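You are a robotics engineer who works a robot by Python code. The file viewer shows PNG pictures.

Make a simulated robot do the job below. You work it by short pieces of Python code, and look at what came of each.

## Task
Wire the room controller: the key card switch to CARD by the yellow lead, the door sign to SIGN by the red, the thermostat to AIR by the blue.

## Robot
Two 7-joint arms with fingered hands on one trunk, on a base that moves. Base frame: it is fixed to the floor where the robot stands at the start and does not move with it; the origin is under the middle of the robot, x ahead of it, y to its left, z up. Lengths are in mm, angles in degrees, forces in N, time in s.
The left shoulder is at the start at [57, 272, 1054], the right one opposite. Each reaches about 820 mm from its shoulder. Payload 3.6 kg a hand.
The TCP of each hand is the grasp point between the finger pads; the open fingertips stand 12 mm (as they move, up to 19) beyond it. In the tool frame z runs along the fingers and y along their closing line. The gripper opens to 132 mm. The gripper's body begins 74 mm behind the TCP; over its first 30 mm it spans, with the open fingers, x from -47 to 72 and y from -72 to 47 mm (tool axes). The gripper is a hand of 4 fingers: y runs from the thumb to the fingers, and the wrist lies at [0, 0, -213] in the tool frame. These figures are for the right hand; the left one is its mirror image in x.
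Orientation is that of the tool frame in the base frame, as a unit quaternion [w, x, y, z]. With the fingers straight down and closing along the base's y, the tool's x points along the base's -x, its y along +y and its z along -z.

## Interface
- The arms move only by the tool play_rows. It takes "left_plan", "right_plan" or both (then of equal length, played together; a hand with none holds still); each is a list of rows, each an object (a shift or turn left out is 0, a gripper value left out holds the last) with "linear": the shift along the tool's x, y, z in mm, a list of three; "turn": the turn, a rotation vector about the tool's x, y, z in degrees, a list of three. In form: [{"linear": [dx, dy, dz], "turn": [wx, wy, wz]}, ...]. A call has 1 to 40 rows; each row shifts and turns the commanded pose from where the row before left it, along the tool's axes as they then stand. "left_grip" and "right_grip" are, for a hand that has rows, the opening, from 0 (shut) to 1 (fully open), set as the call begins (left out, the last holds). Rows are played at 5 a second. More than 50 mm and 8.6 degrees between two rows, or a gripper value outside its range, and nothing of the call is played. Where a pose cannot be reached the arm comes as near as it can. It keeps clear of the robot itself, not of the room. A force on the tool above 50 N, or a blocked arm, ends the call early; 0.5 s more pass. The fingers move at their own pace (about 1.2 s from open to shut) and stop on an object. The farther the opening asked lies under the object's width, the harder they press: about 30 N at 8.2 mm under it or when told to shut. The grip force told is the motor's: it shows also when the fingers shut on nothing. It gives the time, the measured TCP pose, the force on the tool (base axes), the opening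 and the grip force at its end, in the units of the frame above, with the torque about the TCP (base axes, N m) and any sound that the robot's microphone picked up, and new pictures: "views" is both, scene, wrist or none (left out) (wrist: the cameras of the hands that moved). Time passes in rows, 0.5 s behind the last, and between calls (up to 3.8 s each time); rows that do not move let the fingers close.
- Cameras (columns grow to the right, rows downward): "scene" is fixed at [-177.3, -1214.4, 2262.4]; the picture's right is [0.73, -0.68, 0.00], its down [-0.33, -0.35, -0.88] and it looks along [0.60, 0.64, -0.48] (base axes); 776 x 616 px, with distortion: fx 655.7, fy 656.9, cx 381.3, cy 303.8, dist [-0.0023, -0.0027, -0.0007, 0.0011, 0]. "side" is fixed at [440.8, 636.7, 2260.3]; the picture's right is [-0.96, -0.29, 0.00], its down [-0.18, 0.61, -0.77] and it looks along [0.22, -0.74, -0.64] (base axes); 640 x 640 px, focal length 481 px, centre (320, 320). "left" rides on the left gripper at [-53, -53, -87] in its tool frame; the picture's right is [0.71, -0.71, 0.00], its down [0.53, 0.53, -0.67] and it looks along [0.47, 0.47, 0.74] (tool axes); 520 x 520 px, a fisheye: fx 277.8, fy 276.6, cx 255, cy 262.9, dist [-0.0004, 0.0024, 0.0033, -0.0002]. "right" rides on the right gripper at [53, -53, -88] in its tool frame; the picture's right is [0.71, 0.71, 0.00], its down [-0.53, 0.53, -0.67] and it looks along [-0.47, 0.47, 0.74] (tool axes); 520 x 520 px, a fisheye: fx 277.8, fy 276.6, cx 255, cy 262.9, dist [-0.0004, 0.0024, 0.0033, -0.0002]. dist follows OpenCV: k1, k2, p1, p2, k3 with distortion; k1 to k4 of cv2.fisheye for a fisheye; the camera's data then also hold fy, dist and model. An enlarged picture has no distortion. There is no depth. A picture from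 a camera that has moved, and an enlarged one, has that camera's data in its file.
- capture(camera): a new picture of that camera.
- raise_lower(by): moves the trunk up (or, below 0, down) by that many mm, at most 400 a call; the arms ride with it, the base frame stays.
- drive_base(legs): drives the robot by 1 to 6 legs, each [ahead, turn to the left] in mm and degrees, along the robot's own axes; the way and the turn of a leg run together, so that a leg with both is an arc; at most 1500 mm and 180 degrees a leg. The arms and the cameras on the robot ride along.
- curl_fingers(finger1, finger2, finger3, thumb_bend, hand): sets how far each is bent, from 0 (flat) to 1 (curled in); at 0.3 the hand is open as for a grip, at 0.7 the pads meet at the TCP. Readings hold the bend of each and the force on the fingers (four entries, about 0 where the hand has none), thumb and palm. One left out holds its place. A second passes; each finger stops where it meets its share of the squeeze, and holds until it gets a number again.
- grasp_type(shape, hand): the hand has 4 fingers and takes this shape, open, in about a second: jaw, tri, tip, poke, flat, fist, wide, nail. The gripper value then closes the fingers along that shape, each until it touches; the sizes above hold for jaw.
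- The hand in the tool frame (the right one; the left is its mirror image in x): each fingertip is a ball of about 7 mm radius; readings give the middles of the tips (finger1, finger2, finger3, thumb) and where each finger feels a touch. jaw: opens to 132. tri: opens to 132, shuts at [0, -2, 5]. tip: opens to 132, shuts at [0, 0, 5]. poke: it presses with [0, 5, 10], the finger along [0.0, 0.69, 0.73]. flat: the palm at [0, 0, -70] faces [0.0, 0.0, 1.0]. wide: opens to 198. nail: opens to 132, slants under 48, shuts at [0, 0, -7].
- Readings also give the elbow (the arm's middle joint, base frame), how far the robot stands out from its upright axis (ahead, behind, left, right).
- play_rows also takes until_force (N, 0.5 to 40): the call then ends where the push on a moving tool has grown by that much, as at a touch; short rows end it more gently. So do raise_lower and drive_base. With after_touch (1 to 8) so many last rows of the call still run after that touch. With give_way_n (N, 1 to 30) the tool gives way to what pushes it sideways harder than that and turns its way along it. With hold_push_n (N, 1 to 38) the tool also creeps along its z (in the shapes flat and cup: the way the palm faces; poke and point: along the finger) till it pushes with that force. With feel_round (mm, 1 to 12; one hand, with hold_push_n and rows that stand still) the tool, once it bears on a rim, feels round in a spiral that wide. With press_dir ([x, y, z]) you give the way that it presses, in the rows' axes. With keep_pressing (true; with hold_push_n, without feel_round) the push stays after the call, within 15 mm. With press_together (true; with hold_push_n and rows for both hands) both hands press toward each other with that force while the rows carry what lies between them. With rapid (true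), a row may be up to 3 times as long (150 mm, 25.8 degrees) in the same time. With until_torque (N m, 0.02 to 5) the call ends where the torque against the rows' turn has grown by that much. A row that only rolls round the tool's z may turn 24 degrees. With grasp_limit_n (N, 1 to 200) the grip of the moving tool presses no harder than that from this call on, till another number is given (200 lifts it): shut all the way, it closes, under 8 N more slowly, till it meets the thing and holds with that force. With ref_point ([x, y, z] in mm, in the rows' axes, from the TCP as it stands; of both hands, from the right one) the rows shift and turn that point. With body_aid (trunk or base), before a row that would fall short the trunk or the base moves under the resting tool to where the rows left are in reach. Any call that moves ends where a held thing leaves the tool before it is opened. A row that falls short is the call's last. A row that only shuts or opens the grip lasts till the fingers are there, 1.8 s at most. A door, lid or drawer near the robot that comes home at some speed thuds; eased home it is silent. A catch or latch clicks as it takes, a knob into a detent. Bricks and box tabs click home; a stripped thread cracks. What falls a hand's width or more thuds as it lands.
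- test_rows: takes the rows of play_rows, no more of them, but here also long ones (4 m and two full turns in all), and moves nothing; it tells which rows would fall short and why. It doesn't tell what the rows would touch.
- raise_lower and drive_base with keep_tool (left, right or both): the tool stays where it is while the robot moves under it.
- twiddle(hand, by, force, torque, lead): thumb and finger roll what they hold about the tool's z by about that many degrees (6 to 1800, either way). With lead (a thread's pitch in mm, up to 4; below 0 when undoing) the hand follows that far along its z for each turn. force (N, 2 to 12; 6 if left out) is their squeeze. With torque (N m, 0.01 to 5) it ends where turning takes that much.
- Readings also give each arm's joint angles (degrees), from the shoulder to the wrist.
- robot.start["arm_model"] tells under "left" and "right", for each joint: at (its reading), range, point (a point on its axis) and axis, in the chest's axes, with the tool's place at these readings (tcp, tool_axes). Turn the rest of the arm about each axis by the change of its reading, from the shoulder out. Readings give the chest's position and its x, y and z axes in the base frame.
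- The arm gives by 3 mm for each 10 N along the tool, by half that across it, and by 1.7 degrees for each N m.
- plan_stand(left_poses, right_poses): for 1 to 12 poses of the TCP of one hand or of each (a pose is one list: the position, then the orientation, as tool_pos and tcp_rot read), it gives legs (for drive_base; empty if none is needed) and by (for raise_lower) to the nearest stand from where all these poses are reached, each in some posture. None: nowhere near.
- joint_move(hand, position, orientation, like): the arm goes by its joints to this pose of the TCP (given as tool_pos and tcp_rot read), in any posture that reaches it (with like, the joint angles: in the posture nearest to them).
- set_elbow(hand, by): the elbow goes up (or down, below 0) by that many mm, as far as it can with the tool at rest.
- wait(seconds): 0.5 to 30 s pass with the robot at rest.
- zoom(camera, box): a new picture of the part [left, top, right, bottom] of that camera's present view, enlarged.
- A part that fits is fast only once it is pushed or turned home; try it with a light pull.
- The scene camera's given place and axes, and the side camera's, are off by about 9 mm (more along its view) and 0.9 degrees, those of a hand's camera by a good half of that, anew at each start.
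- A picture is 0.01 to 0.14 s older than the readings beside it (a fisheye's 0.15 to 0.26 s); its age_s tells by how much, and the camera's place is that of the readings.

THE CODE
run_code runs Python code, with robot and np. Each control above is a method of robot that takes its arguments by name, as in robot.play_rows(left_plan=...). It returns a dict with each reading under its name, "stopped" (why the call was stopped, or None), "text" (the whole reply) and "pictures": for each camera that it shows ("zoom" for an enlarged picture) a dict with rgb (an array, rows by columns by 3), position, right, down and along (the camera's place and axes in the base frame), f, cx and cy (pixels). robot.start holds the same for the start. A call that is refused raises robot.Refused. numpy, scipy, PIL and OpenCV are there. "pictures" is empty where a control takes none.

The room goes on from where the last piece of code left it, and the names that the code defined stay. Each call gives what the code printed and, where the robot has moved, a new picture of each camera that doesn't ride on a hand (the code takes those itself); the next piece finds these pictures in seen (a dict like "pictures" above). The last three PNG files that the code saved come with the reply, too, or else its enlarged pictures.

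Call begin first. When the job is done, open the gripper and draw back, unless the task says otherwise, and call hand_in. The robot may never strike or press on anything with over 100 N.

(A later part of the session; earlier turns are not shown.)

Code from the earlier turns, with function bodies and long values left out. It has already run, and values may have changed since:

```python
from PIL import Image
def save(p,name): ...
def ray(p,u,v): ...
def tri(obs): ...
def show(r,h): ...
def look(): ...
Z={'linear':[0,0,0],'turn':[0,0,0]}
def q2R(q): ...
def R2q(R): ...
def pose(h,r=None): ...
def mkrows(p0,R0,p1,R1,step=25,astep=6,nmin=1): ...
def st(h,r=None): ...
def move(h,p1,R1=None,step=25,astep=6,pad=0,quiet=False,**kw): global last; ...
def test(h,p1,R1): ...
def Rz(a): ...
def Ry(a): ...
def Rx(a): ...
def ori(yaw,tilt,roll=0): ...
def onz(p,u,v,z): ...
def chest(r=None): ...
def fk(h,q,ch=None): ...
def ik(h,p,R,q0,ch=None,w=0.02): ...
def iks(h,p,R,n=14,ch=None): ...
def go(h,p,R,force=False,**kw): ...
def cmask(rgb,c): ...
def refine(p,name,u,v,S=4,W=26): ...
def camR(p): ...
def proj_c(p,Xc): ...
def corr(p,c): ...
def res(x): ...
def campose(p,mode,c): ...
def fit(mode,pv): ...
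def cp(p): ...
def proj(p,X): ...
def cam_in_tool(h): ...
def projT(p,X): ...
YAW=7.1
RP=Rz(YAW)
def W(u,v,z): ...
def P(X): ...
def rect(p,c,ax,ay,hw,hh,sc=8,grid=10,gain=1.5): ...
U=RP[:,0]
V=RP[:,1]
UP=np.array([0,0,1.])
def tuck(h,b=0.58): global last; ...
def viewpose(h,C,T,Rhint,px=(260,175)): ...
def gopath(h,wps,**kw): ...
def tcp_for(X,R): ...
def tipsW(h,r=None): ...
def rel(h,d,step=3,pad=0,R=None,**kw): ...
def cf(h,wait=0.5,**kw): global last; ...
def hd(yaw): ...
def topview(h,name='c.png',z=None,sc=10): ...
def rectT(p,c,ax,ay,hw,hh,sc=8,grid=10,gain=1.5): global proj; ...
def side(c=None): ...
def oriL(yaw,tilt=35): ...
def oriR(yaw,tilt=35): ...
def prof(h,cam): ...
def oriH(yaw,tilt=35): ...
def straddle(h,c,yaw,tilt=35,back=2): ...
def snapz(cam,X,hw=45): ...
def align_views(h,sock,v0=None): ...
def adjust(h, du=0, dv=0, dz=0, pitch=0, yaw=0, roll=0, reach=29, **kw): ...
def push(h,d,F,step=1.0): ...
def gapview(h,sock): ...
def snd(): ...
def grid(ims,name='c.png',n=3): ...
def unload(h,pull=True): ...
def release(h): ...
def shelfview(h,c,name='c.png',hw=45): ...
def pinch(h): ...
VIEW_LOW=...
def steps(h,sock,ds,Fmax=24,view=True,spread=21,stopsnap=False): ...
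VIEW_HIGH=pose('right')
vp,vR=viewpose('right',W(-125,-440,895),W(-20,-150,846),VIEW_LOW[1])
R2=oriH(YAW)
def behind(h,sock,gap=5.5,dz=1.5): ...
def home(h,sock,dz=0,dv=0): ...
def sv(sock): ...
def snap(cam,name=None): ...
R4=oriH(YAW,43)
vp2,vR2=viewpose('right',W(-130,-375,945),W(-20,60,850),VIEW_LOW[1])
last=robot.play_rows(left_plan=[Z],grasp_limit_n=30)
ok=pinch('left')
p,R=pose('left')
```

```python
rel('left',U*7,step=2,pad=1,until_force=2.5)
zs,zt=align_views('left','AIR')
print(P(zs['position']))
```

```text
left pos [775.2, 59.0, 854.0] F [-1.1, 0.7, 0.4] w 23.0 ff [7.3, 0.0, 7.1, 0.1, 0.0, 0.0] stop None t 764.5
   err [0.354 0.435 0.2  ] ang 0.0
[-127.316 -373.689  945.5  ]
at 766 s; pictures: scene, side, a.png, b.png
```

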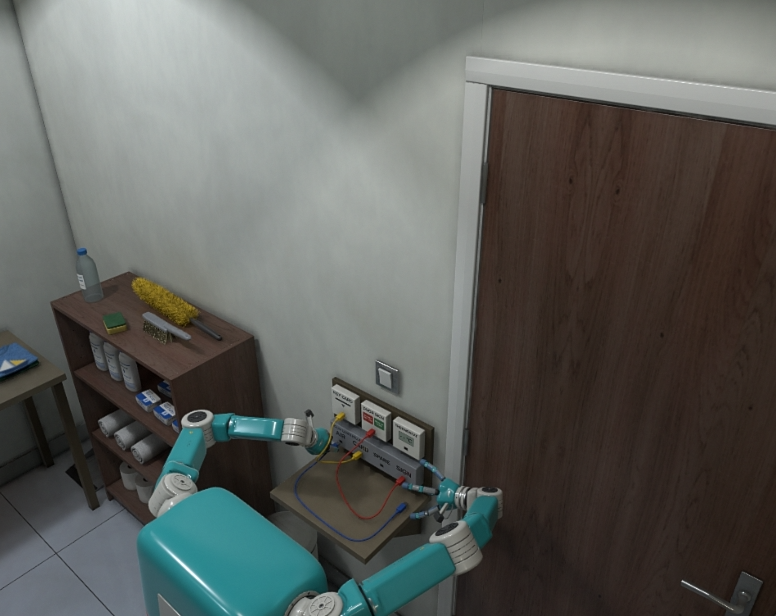

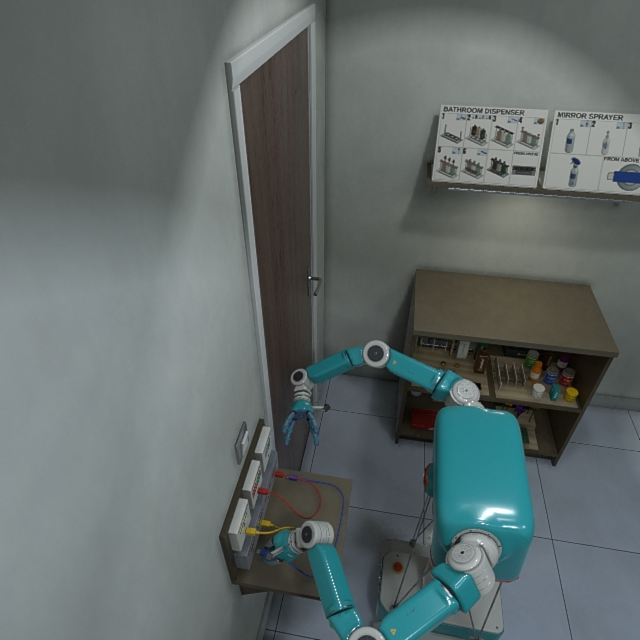

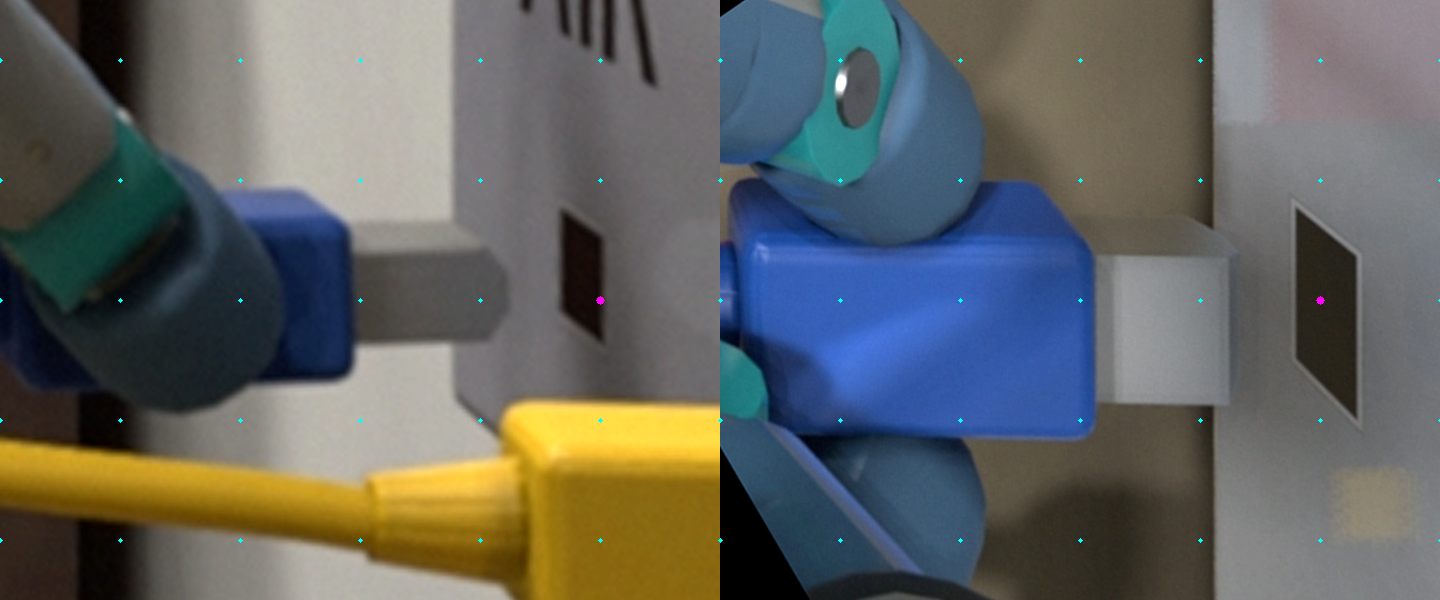

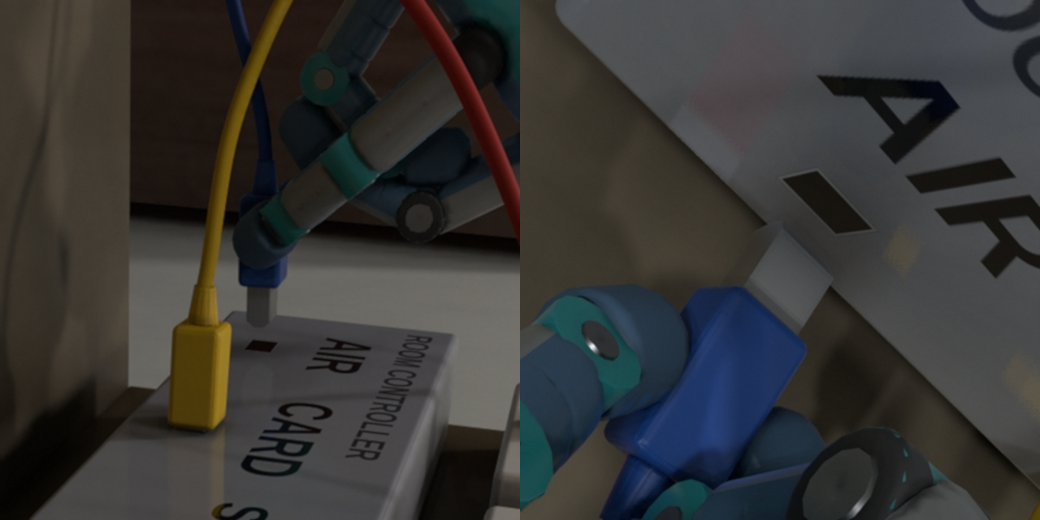

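```python
adjust('left',du=4,dv=-0.7,dz=0.5)
zs,zt=align_views('left','AIR')
```

```text
left pos [779.0, 58.5, 854.8] F [0.7, 0.2, -0.6] w 23.0 ff [7.2, 0.1, 7.2, 0.0, 0.0, 0.1] stop None t 766.4
   err [-0.056 -0.3    0.2  ] ang 0.1
at 767 s; pictures: scene, side, a.png, b.png
```

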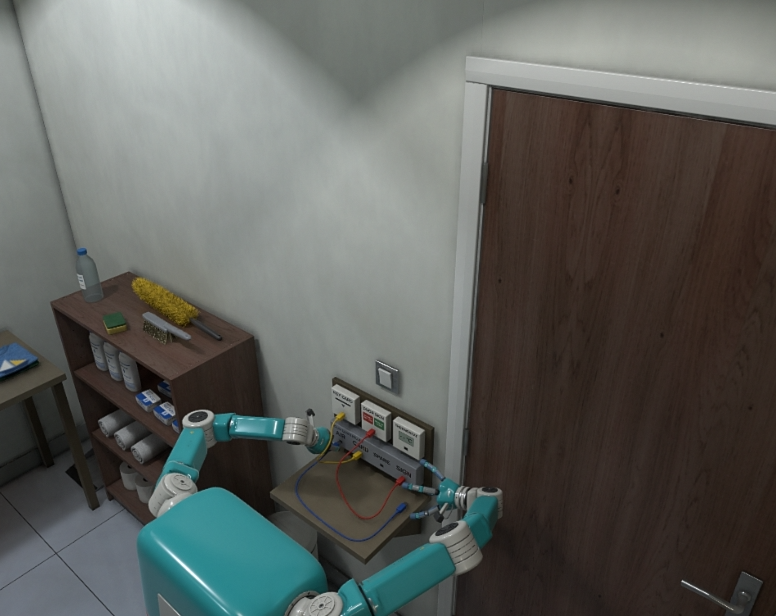

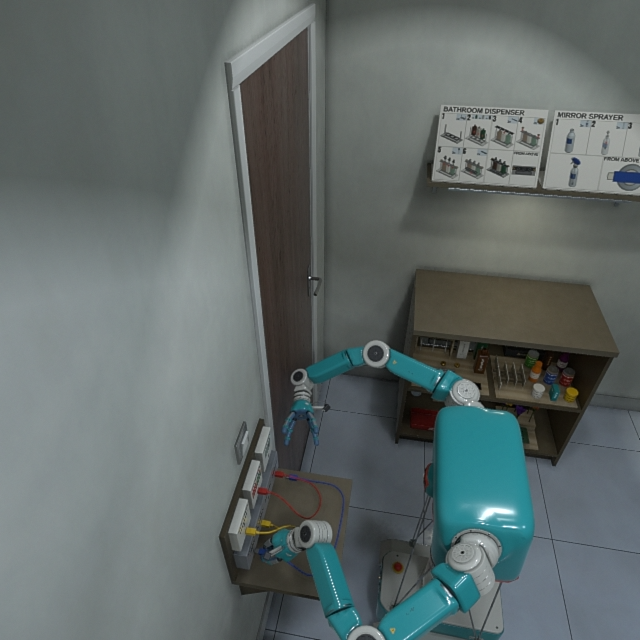

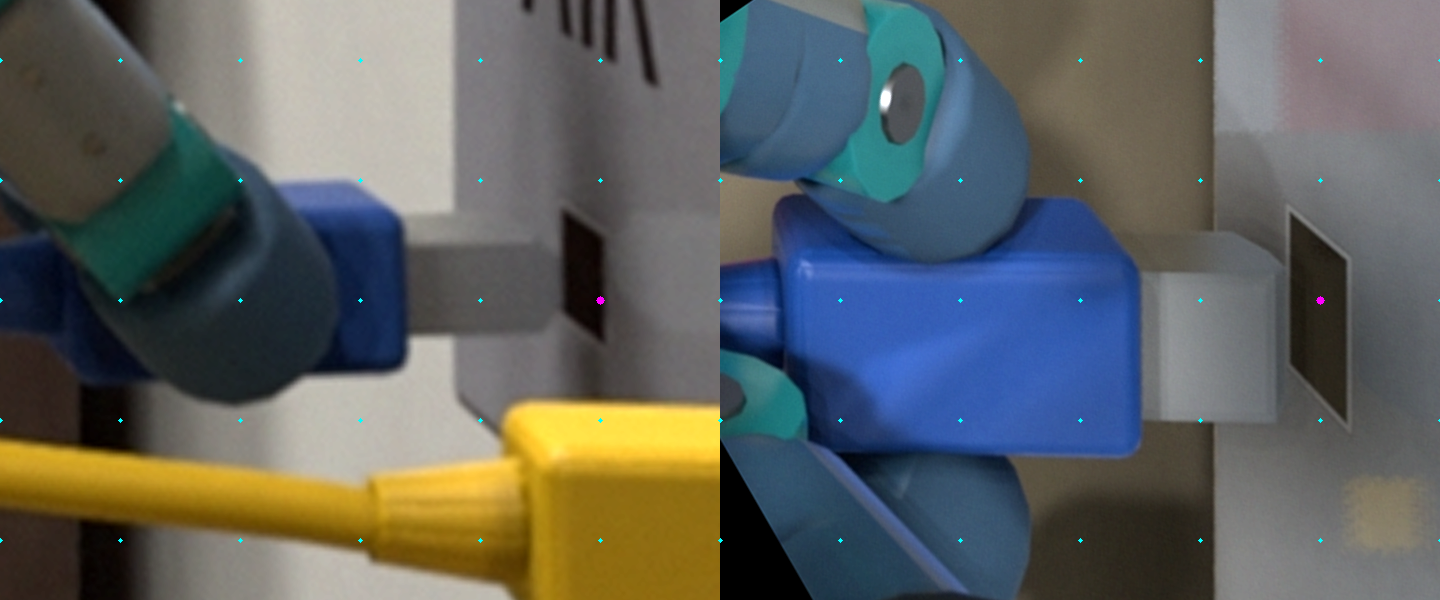

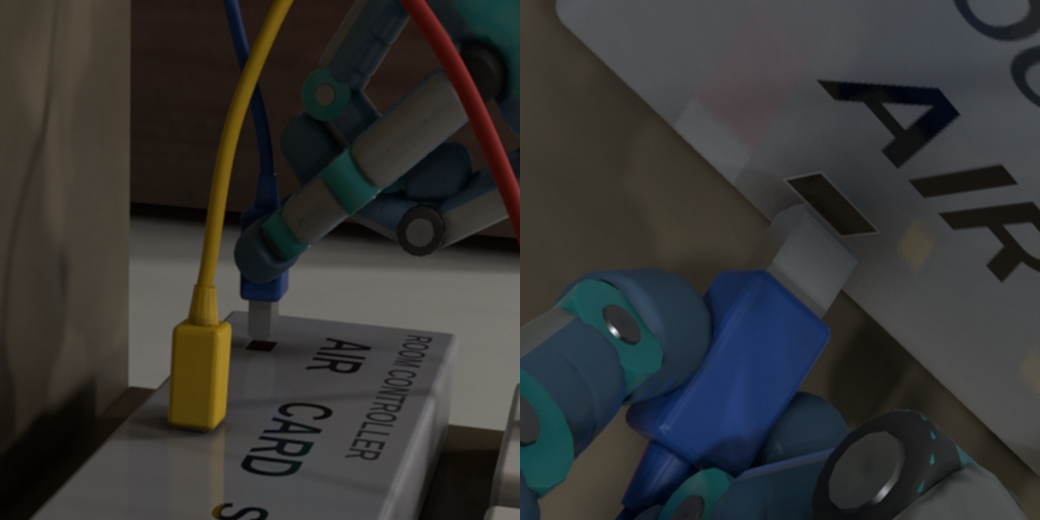

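```python
push('left',14,6)
zs,zt=align_views('left','AIR')
```

```text
moved [12.156 -0.305  1.1  ] F [-3.225  0.805 -0.6  ] pin [-24.97   85.762 852.128] ff [7.7, 0.1, 7.6, 0.1, 0.1, 0.0] [-13.1, -0.8, 9.7] [11.4, -0.4, 9.3]
   stopped in row 15 (left hand): the force on the tool changed by as much as was asked; the commanded pose now lies on the row's line, as far along as the tool got []
at 772 s; pictures: scene, side, a.png, b.png
```

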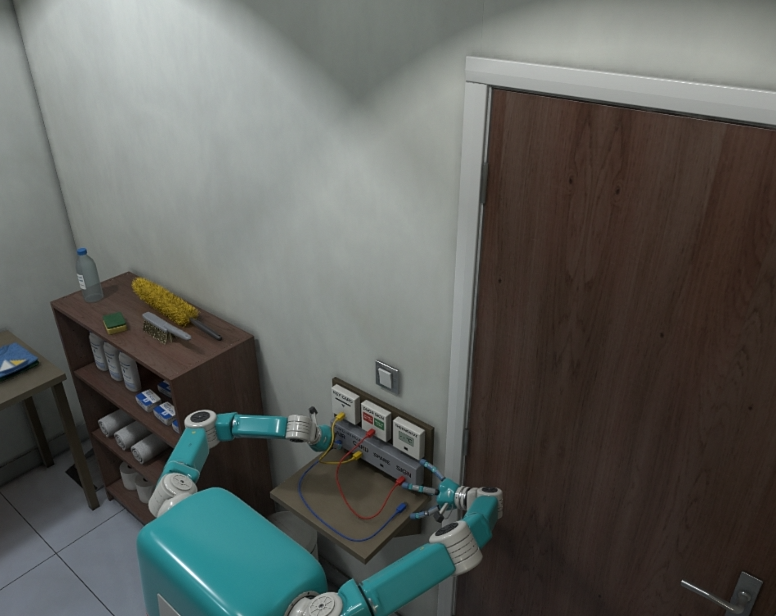

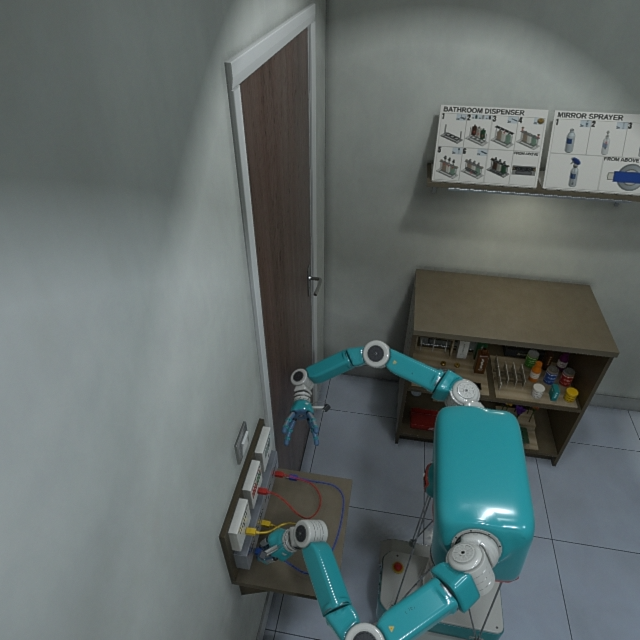

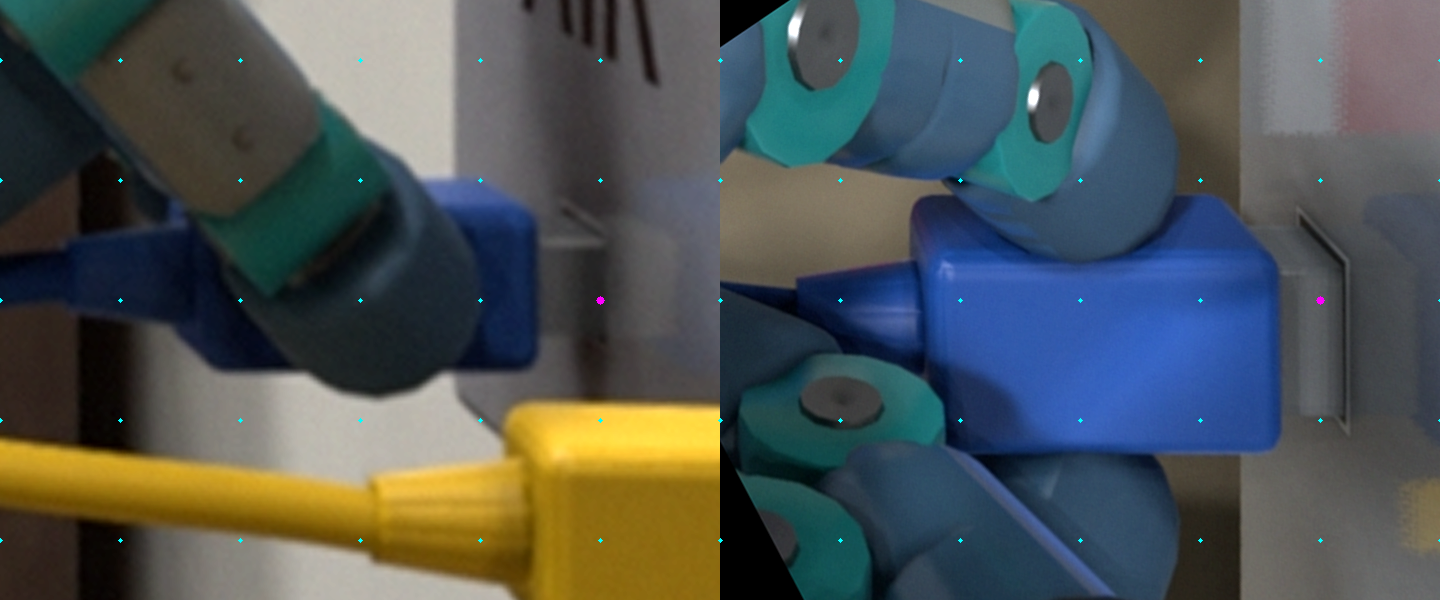

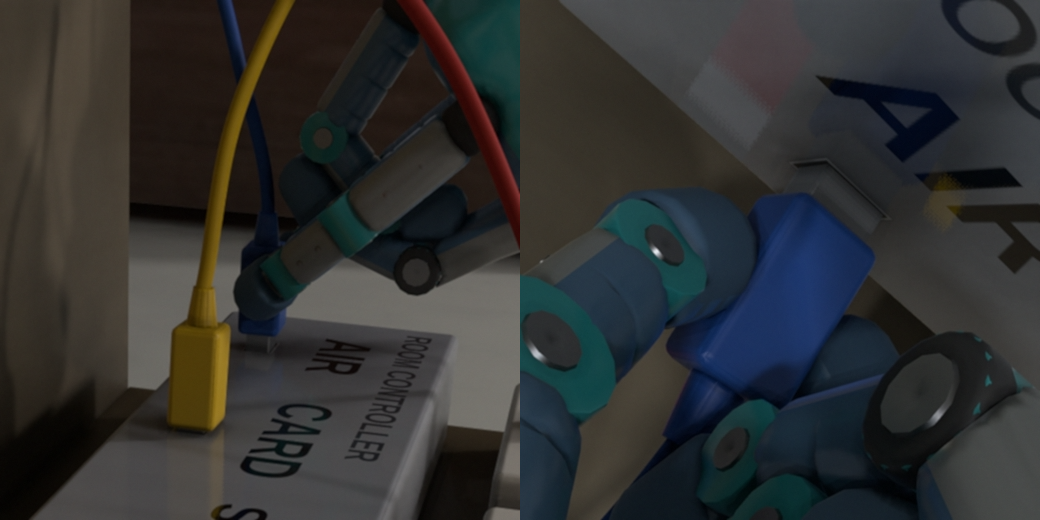

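```python
steps('left','AIR',[2.5],Fmax=8,view=False,spread=30)
zs,zt=behind('left','AIR',gap=5,dz=1.5)
```

```text
0 [-5.3  0.4 -0.1] [-24.5  85.6 852.3] [-13.1  -0.8   9.7] [11.4 -0.4  9.3] [8.1, 0.1, 7.5, 0.1, 0.0, 0.0] []
{'finger1': 0.63, 'finger3': 0.63} [0.63, 1.0, 0.63, 0.92] [[-18.4, -0.2, 5.3], [0.3, -17.0, -50.7], [17.1, 0.0, 5.3], [0.2, 17.9, -21.3]] [0.1, 0.1, 0.1, 0.1, 0.0, 0.1]
left pos [771.7, 56.7, 851.5] F [1.0, -1.1, 0.9] w 22.6 ff [0.1, 0.1, 0.0, 0.0, 0.1, 0.0] stop None t 777.8
   err [ 0.356 -0.835  0.941] ang 0.2
at 779 s; pictures: scene, side, a.png, b.png
```

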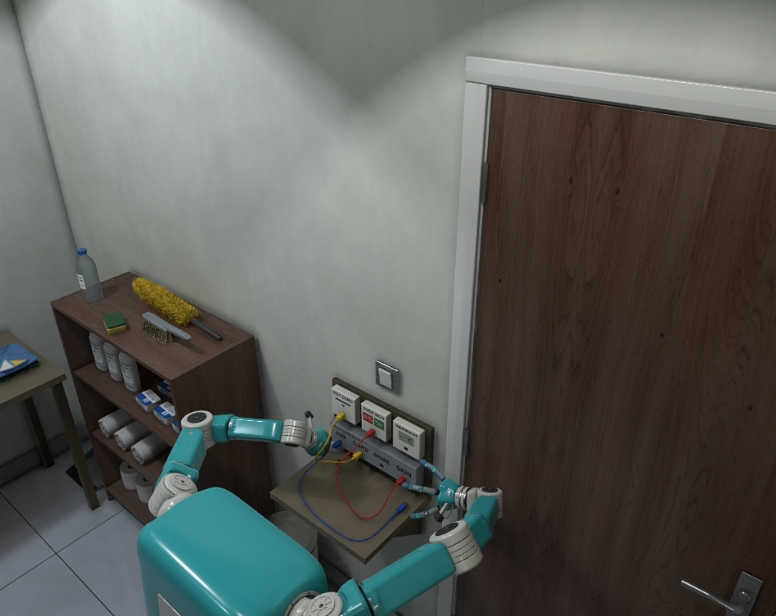

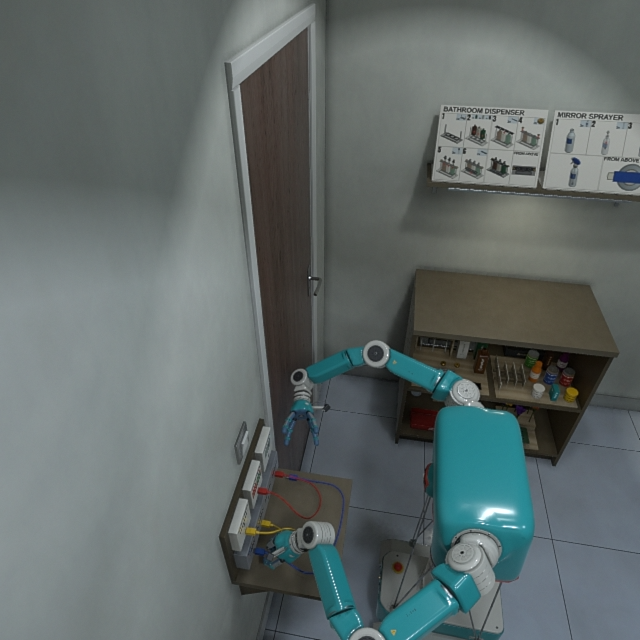

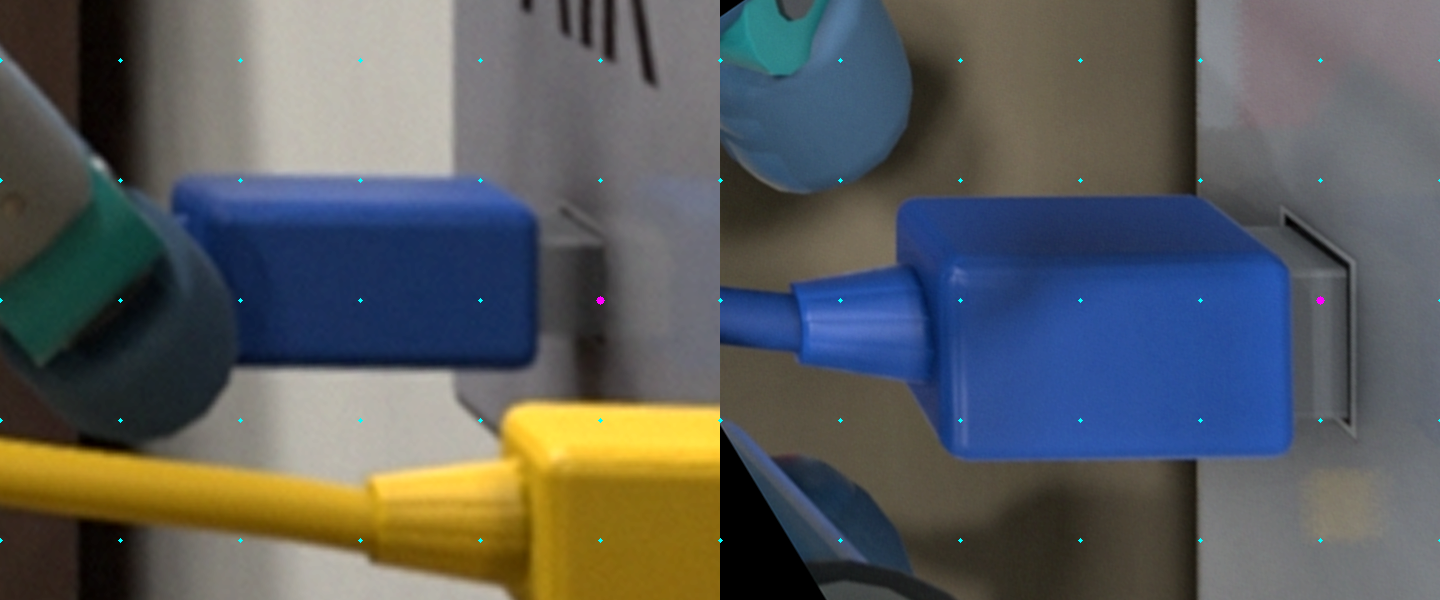

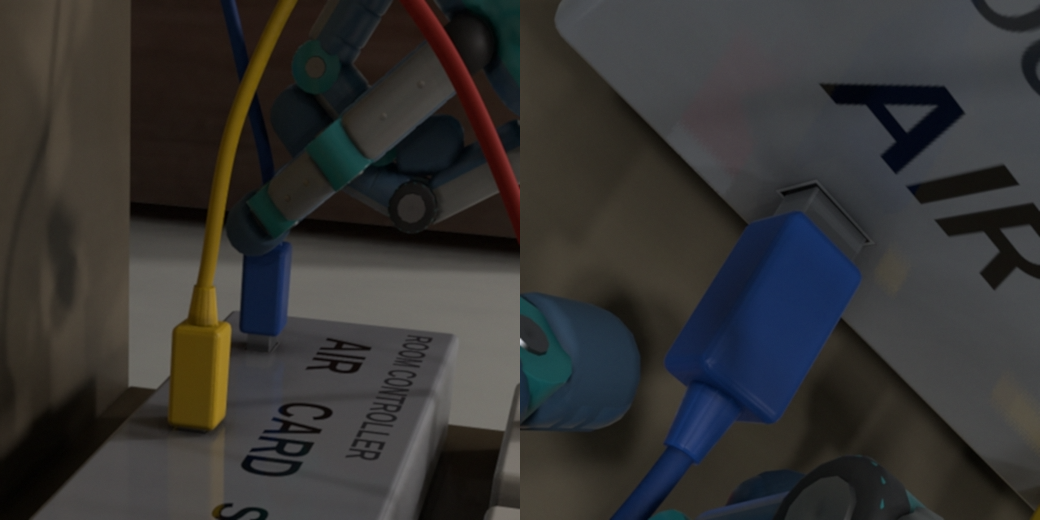

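```python
home('left','AIR',dz=0,dv=0)
```

```text
{'finger1': 0.68, 'finger3': 0.68} [0.68, 1.0, 0.68, 0.92] [[-9.0, -0.5, 5.2], [0.3, -17.0, -50.7], [9.5, 0.1, 4.6], [0.2, 17.9, -21.3]] [0.0, 0.0, 0.0, 0.0, 0.0, 0.0]
{'finger1': 0.705, 'finger3': 0.705} [0.69, 1.0, 0.69, 0.92] [[-8.4, 0.4, 5.8], [0.3, -17.0, -50.7], [7.6, 0.1, 6.5], [0.2, 17.9, -21.3]] [3.9, 0.0, 3.9, 0.0, 0.0, 0.0]
0 [-4.8 -0.2  0.1] [-43.9  86.1 848.5] [-8.1  0.1  4.7] [7.6 0.1 6.5] [4.6, 0.0, 4.6, 0.1, 0.0, 0.0] []
1 [-7.8  0.   0.4] [-42.4  84.7 845.5] [-8.1  0.1  4.7] [7.  0.  4.9] [5.3, 0.0, 4.9, 0.0, 0.0, 0.0] []
2 [-10.3   0.8  -0.2] [-40.7  86.5 846.2] [-6.6  0.   6.3] [8.9 0.4 6.1] [9.0, 0.1, 4.6, 0.0, 0.1, 0.1] []
3 [-8.8  0.4  0.2] [-38.9  85.7 845.8] [-9.1  0.2  5.2] [ 8.8 -0.2  4.6] [6.3, 0.0, 5.9, 0.0, 0.0, 0.0] []
4 [-9.5 -0.3  0.8] [-38.6  85.3 846. ] [-9.  -0.2  5.2] [ 6.9 -0.2  7. ] [7.0, 0.0, 7.0, 0.1, 0.0, 0.0] ['heard: snap']
5 [-14.5   2.    0.7] [-37.   86.  846.5] [-7.  -0.4  5.5] [ 9.5 -0.1  5.3] [13.3, 0.0, 7.8, 0.1, 0.0, 0.1] []
at 793 s; pictures: scene, side, c.png
```

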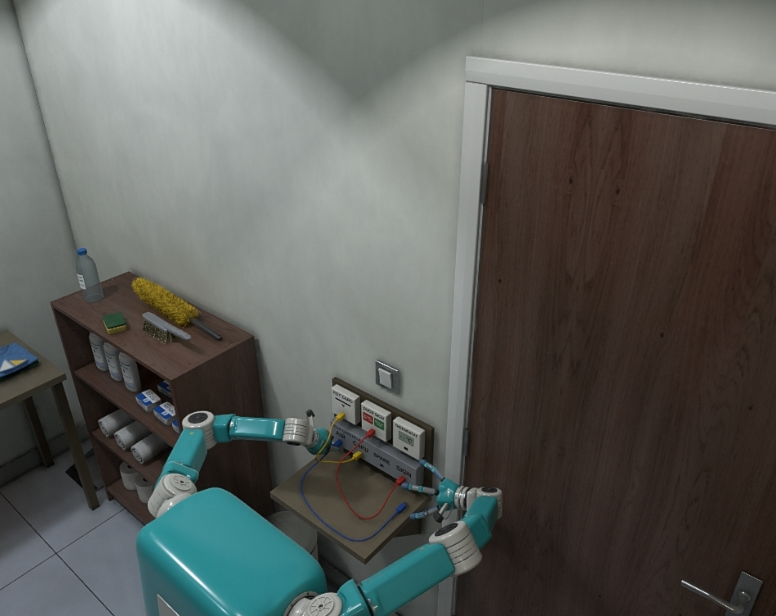

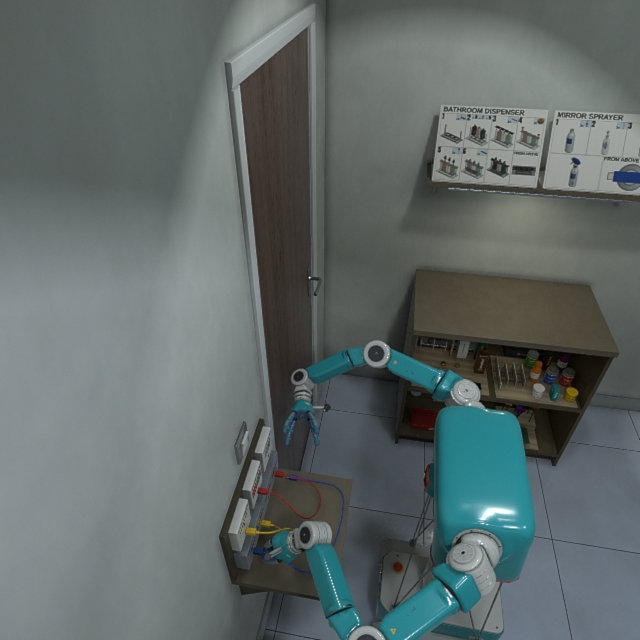

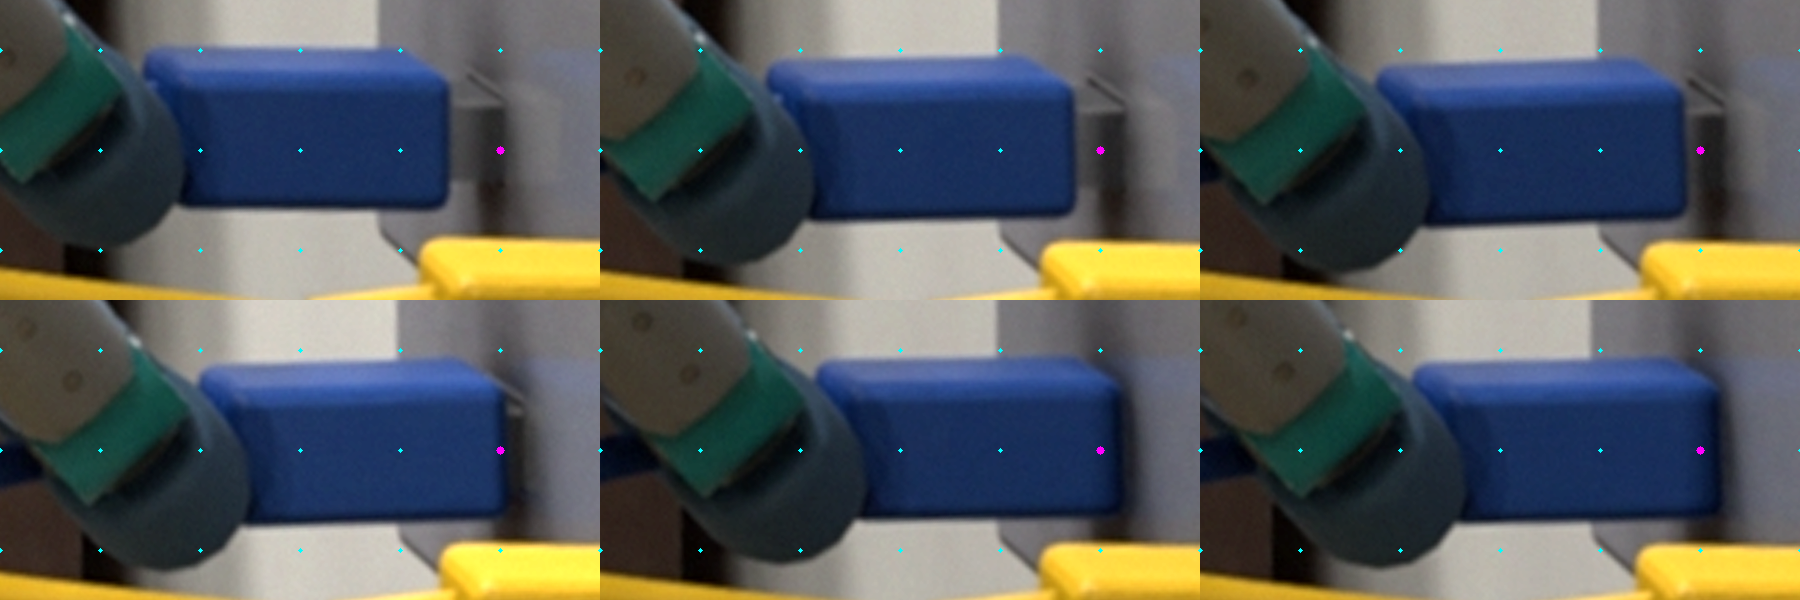

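```python
def letgo(h):
    for k in range(10):
        F=RP.T@np.array(last[h+'_mean force'])
        if F[0]>-4: break
        rel(h,-U*min(3,max(1,(-F[0]-2)*0.3)),step=1,pad=2,quiet=True)
    cf(h,finger1=0.6,finger3=0.6,wait=1)
letgo('left')
rel('left',-U*6+UP*20,step=4,until_force=3)
print(P(pose('left')[0]))
a=snap('right'); b=snap('left')
Image.fromarray(np.hstack([a['rgb'],b['rgb']])).save('b.png')
```

```text
{'finger1': 0.6, 'finger3': 0.6} [0.6, 1.0, 0.6, 0.92] [[-23.0, 0.4, 5.0], [0.3, -17.0, -50.7], [22.6, -0.2, 4.6], [0.2, 17.9, -21.3]] [0.0, 0.0, 0.1, 0.0, 0.0, 0.0]
left pos [774.7, 56.9, 871.8] F [-1.0, 0.9, 0.0] w 24.9 ff [0.0, 0.0, 0.0, 0.0, 0.0, 0.0] stop None t 799.4
   err [ 0.354 -1.158  2.6  ] ang 0.0
[-44.897  84.941 871.8  ]
at 800 s; pictures: scene, side, b.png
```

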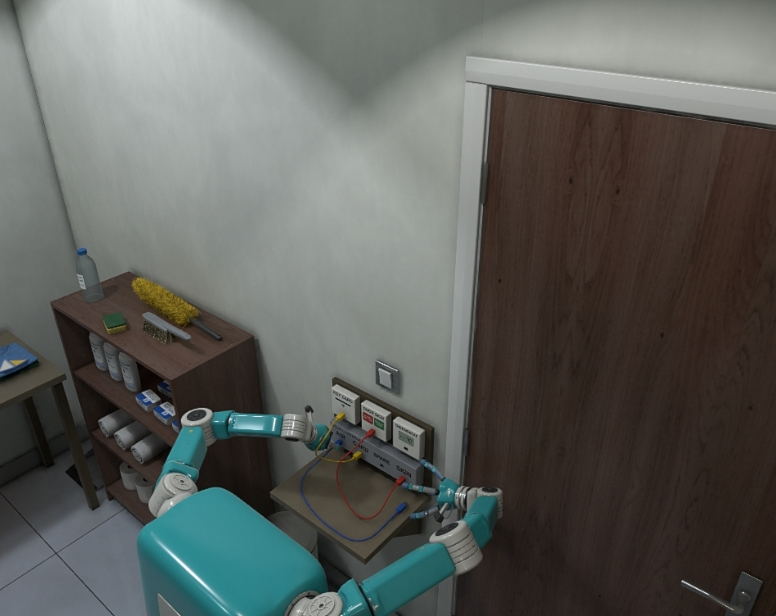

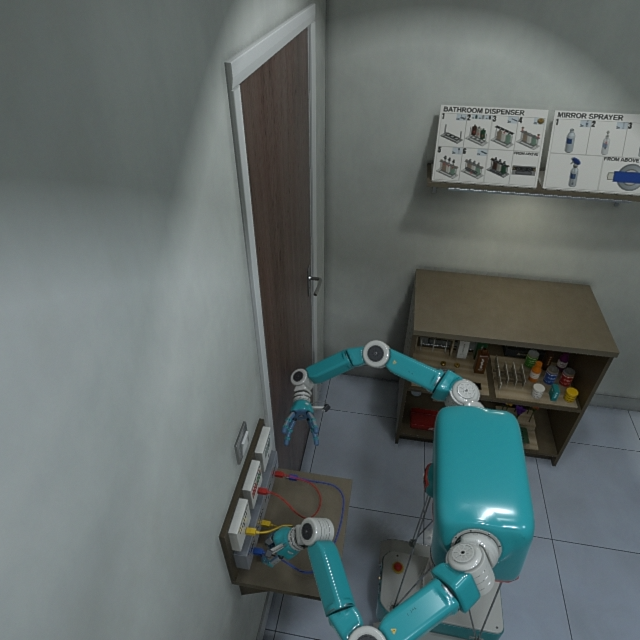

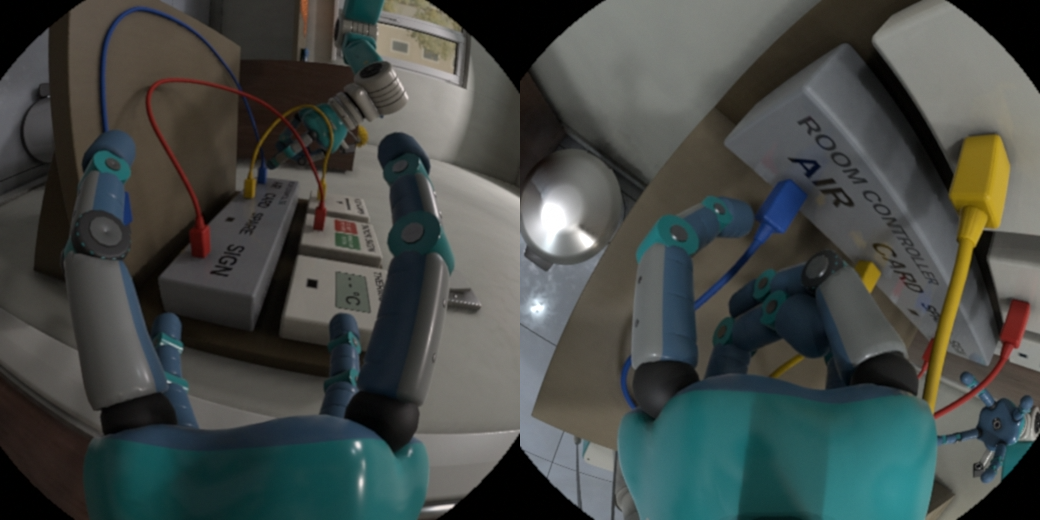

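```python
rel('left',V*85,step=5,until_force=3)
print(P(pose('left')[0]))
a=snap('right'); b=snap('left')
Image.fromarray(np.hstack([a['rgb'],b['rgb']])).save('b.png')
```

```text
left pos [764.1, 141.1, 869.8] F [0.2, 0.0, -0.5] w 24.9 ff [0.1, 0.0, 0.0, 0.0, 0.0, 0.0] stop None t 804.3
   err [-0.194 -0.048 -1.9  ] ang 0.0
[-45.009 169.806 869.8  ]
at 805 s; pictures: scene, side, b.png
```

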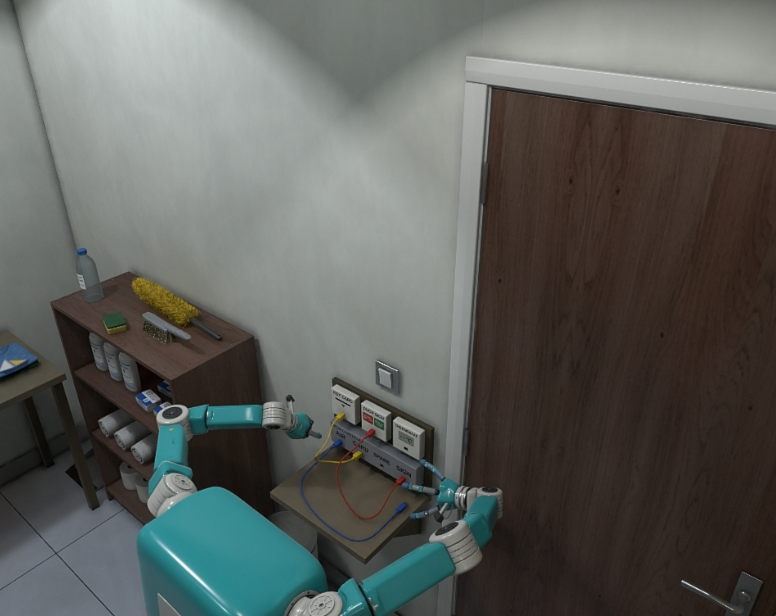

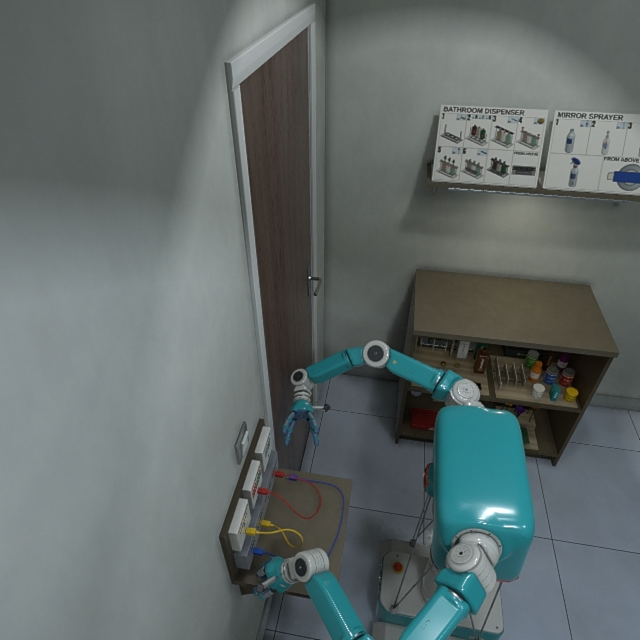

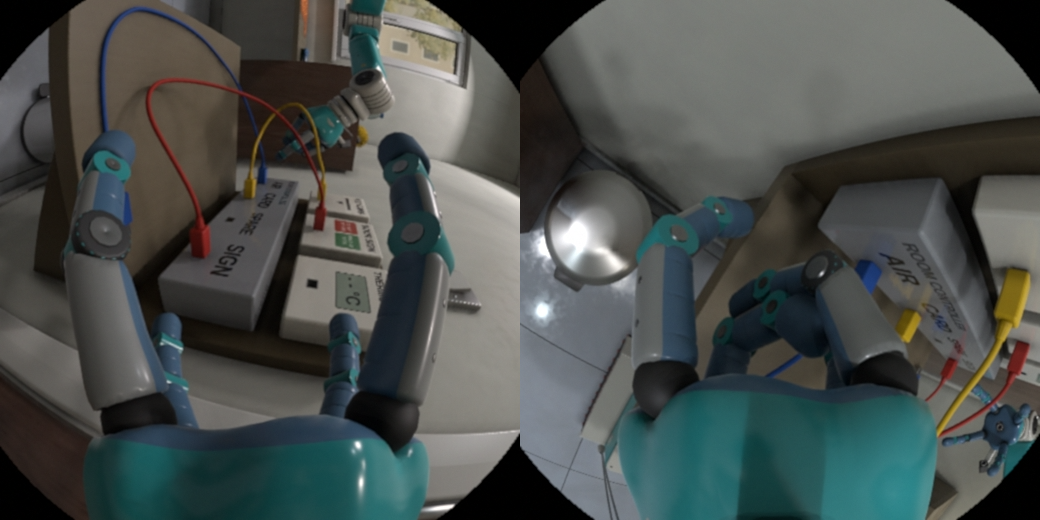

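```python
p,R=pose('left')
go('left',tcp_for(W(-90,175,1010),R2),R2,step=15)
print('vp',P(vp),'VL',P(VIEW_LOW[0]),'VH',P(VIEW_HIGH[0]))
grid([sv('AIR'),sv('CARD'),sv('SIGN'),sv('KEY'),sv('DOOR'),sv('THERM')])
z=robot.zoom(camera='side',box=[220,440,370,590]); Image.fromarray(z['pictures']['zoom']['rgb']).save('a.png')
z=robot.zoom(camera='scene',box=[280,400,440,560]); Image.fromarray(z['pictures']['zoom']['rgb']).save('b.png')
```

```text
left pos [715.2, 141.7, 1014.8] F [0.1, -0.1, 0.5] w 24.9 ff [0.1, 0.0, 0.1, 0.1, 0.2, 0.0] stop None t 807.9
   err [-0.766  1.361  0.704] ang 0.3
vp [ -51.837 -349.281  880.545] VL [ -52.366 -251.717  876.3  ] VH [ -56.607 -252.6    969.4  ]
at 811 s; pictures: scene, side, c.png, a.png, b.png
```

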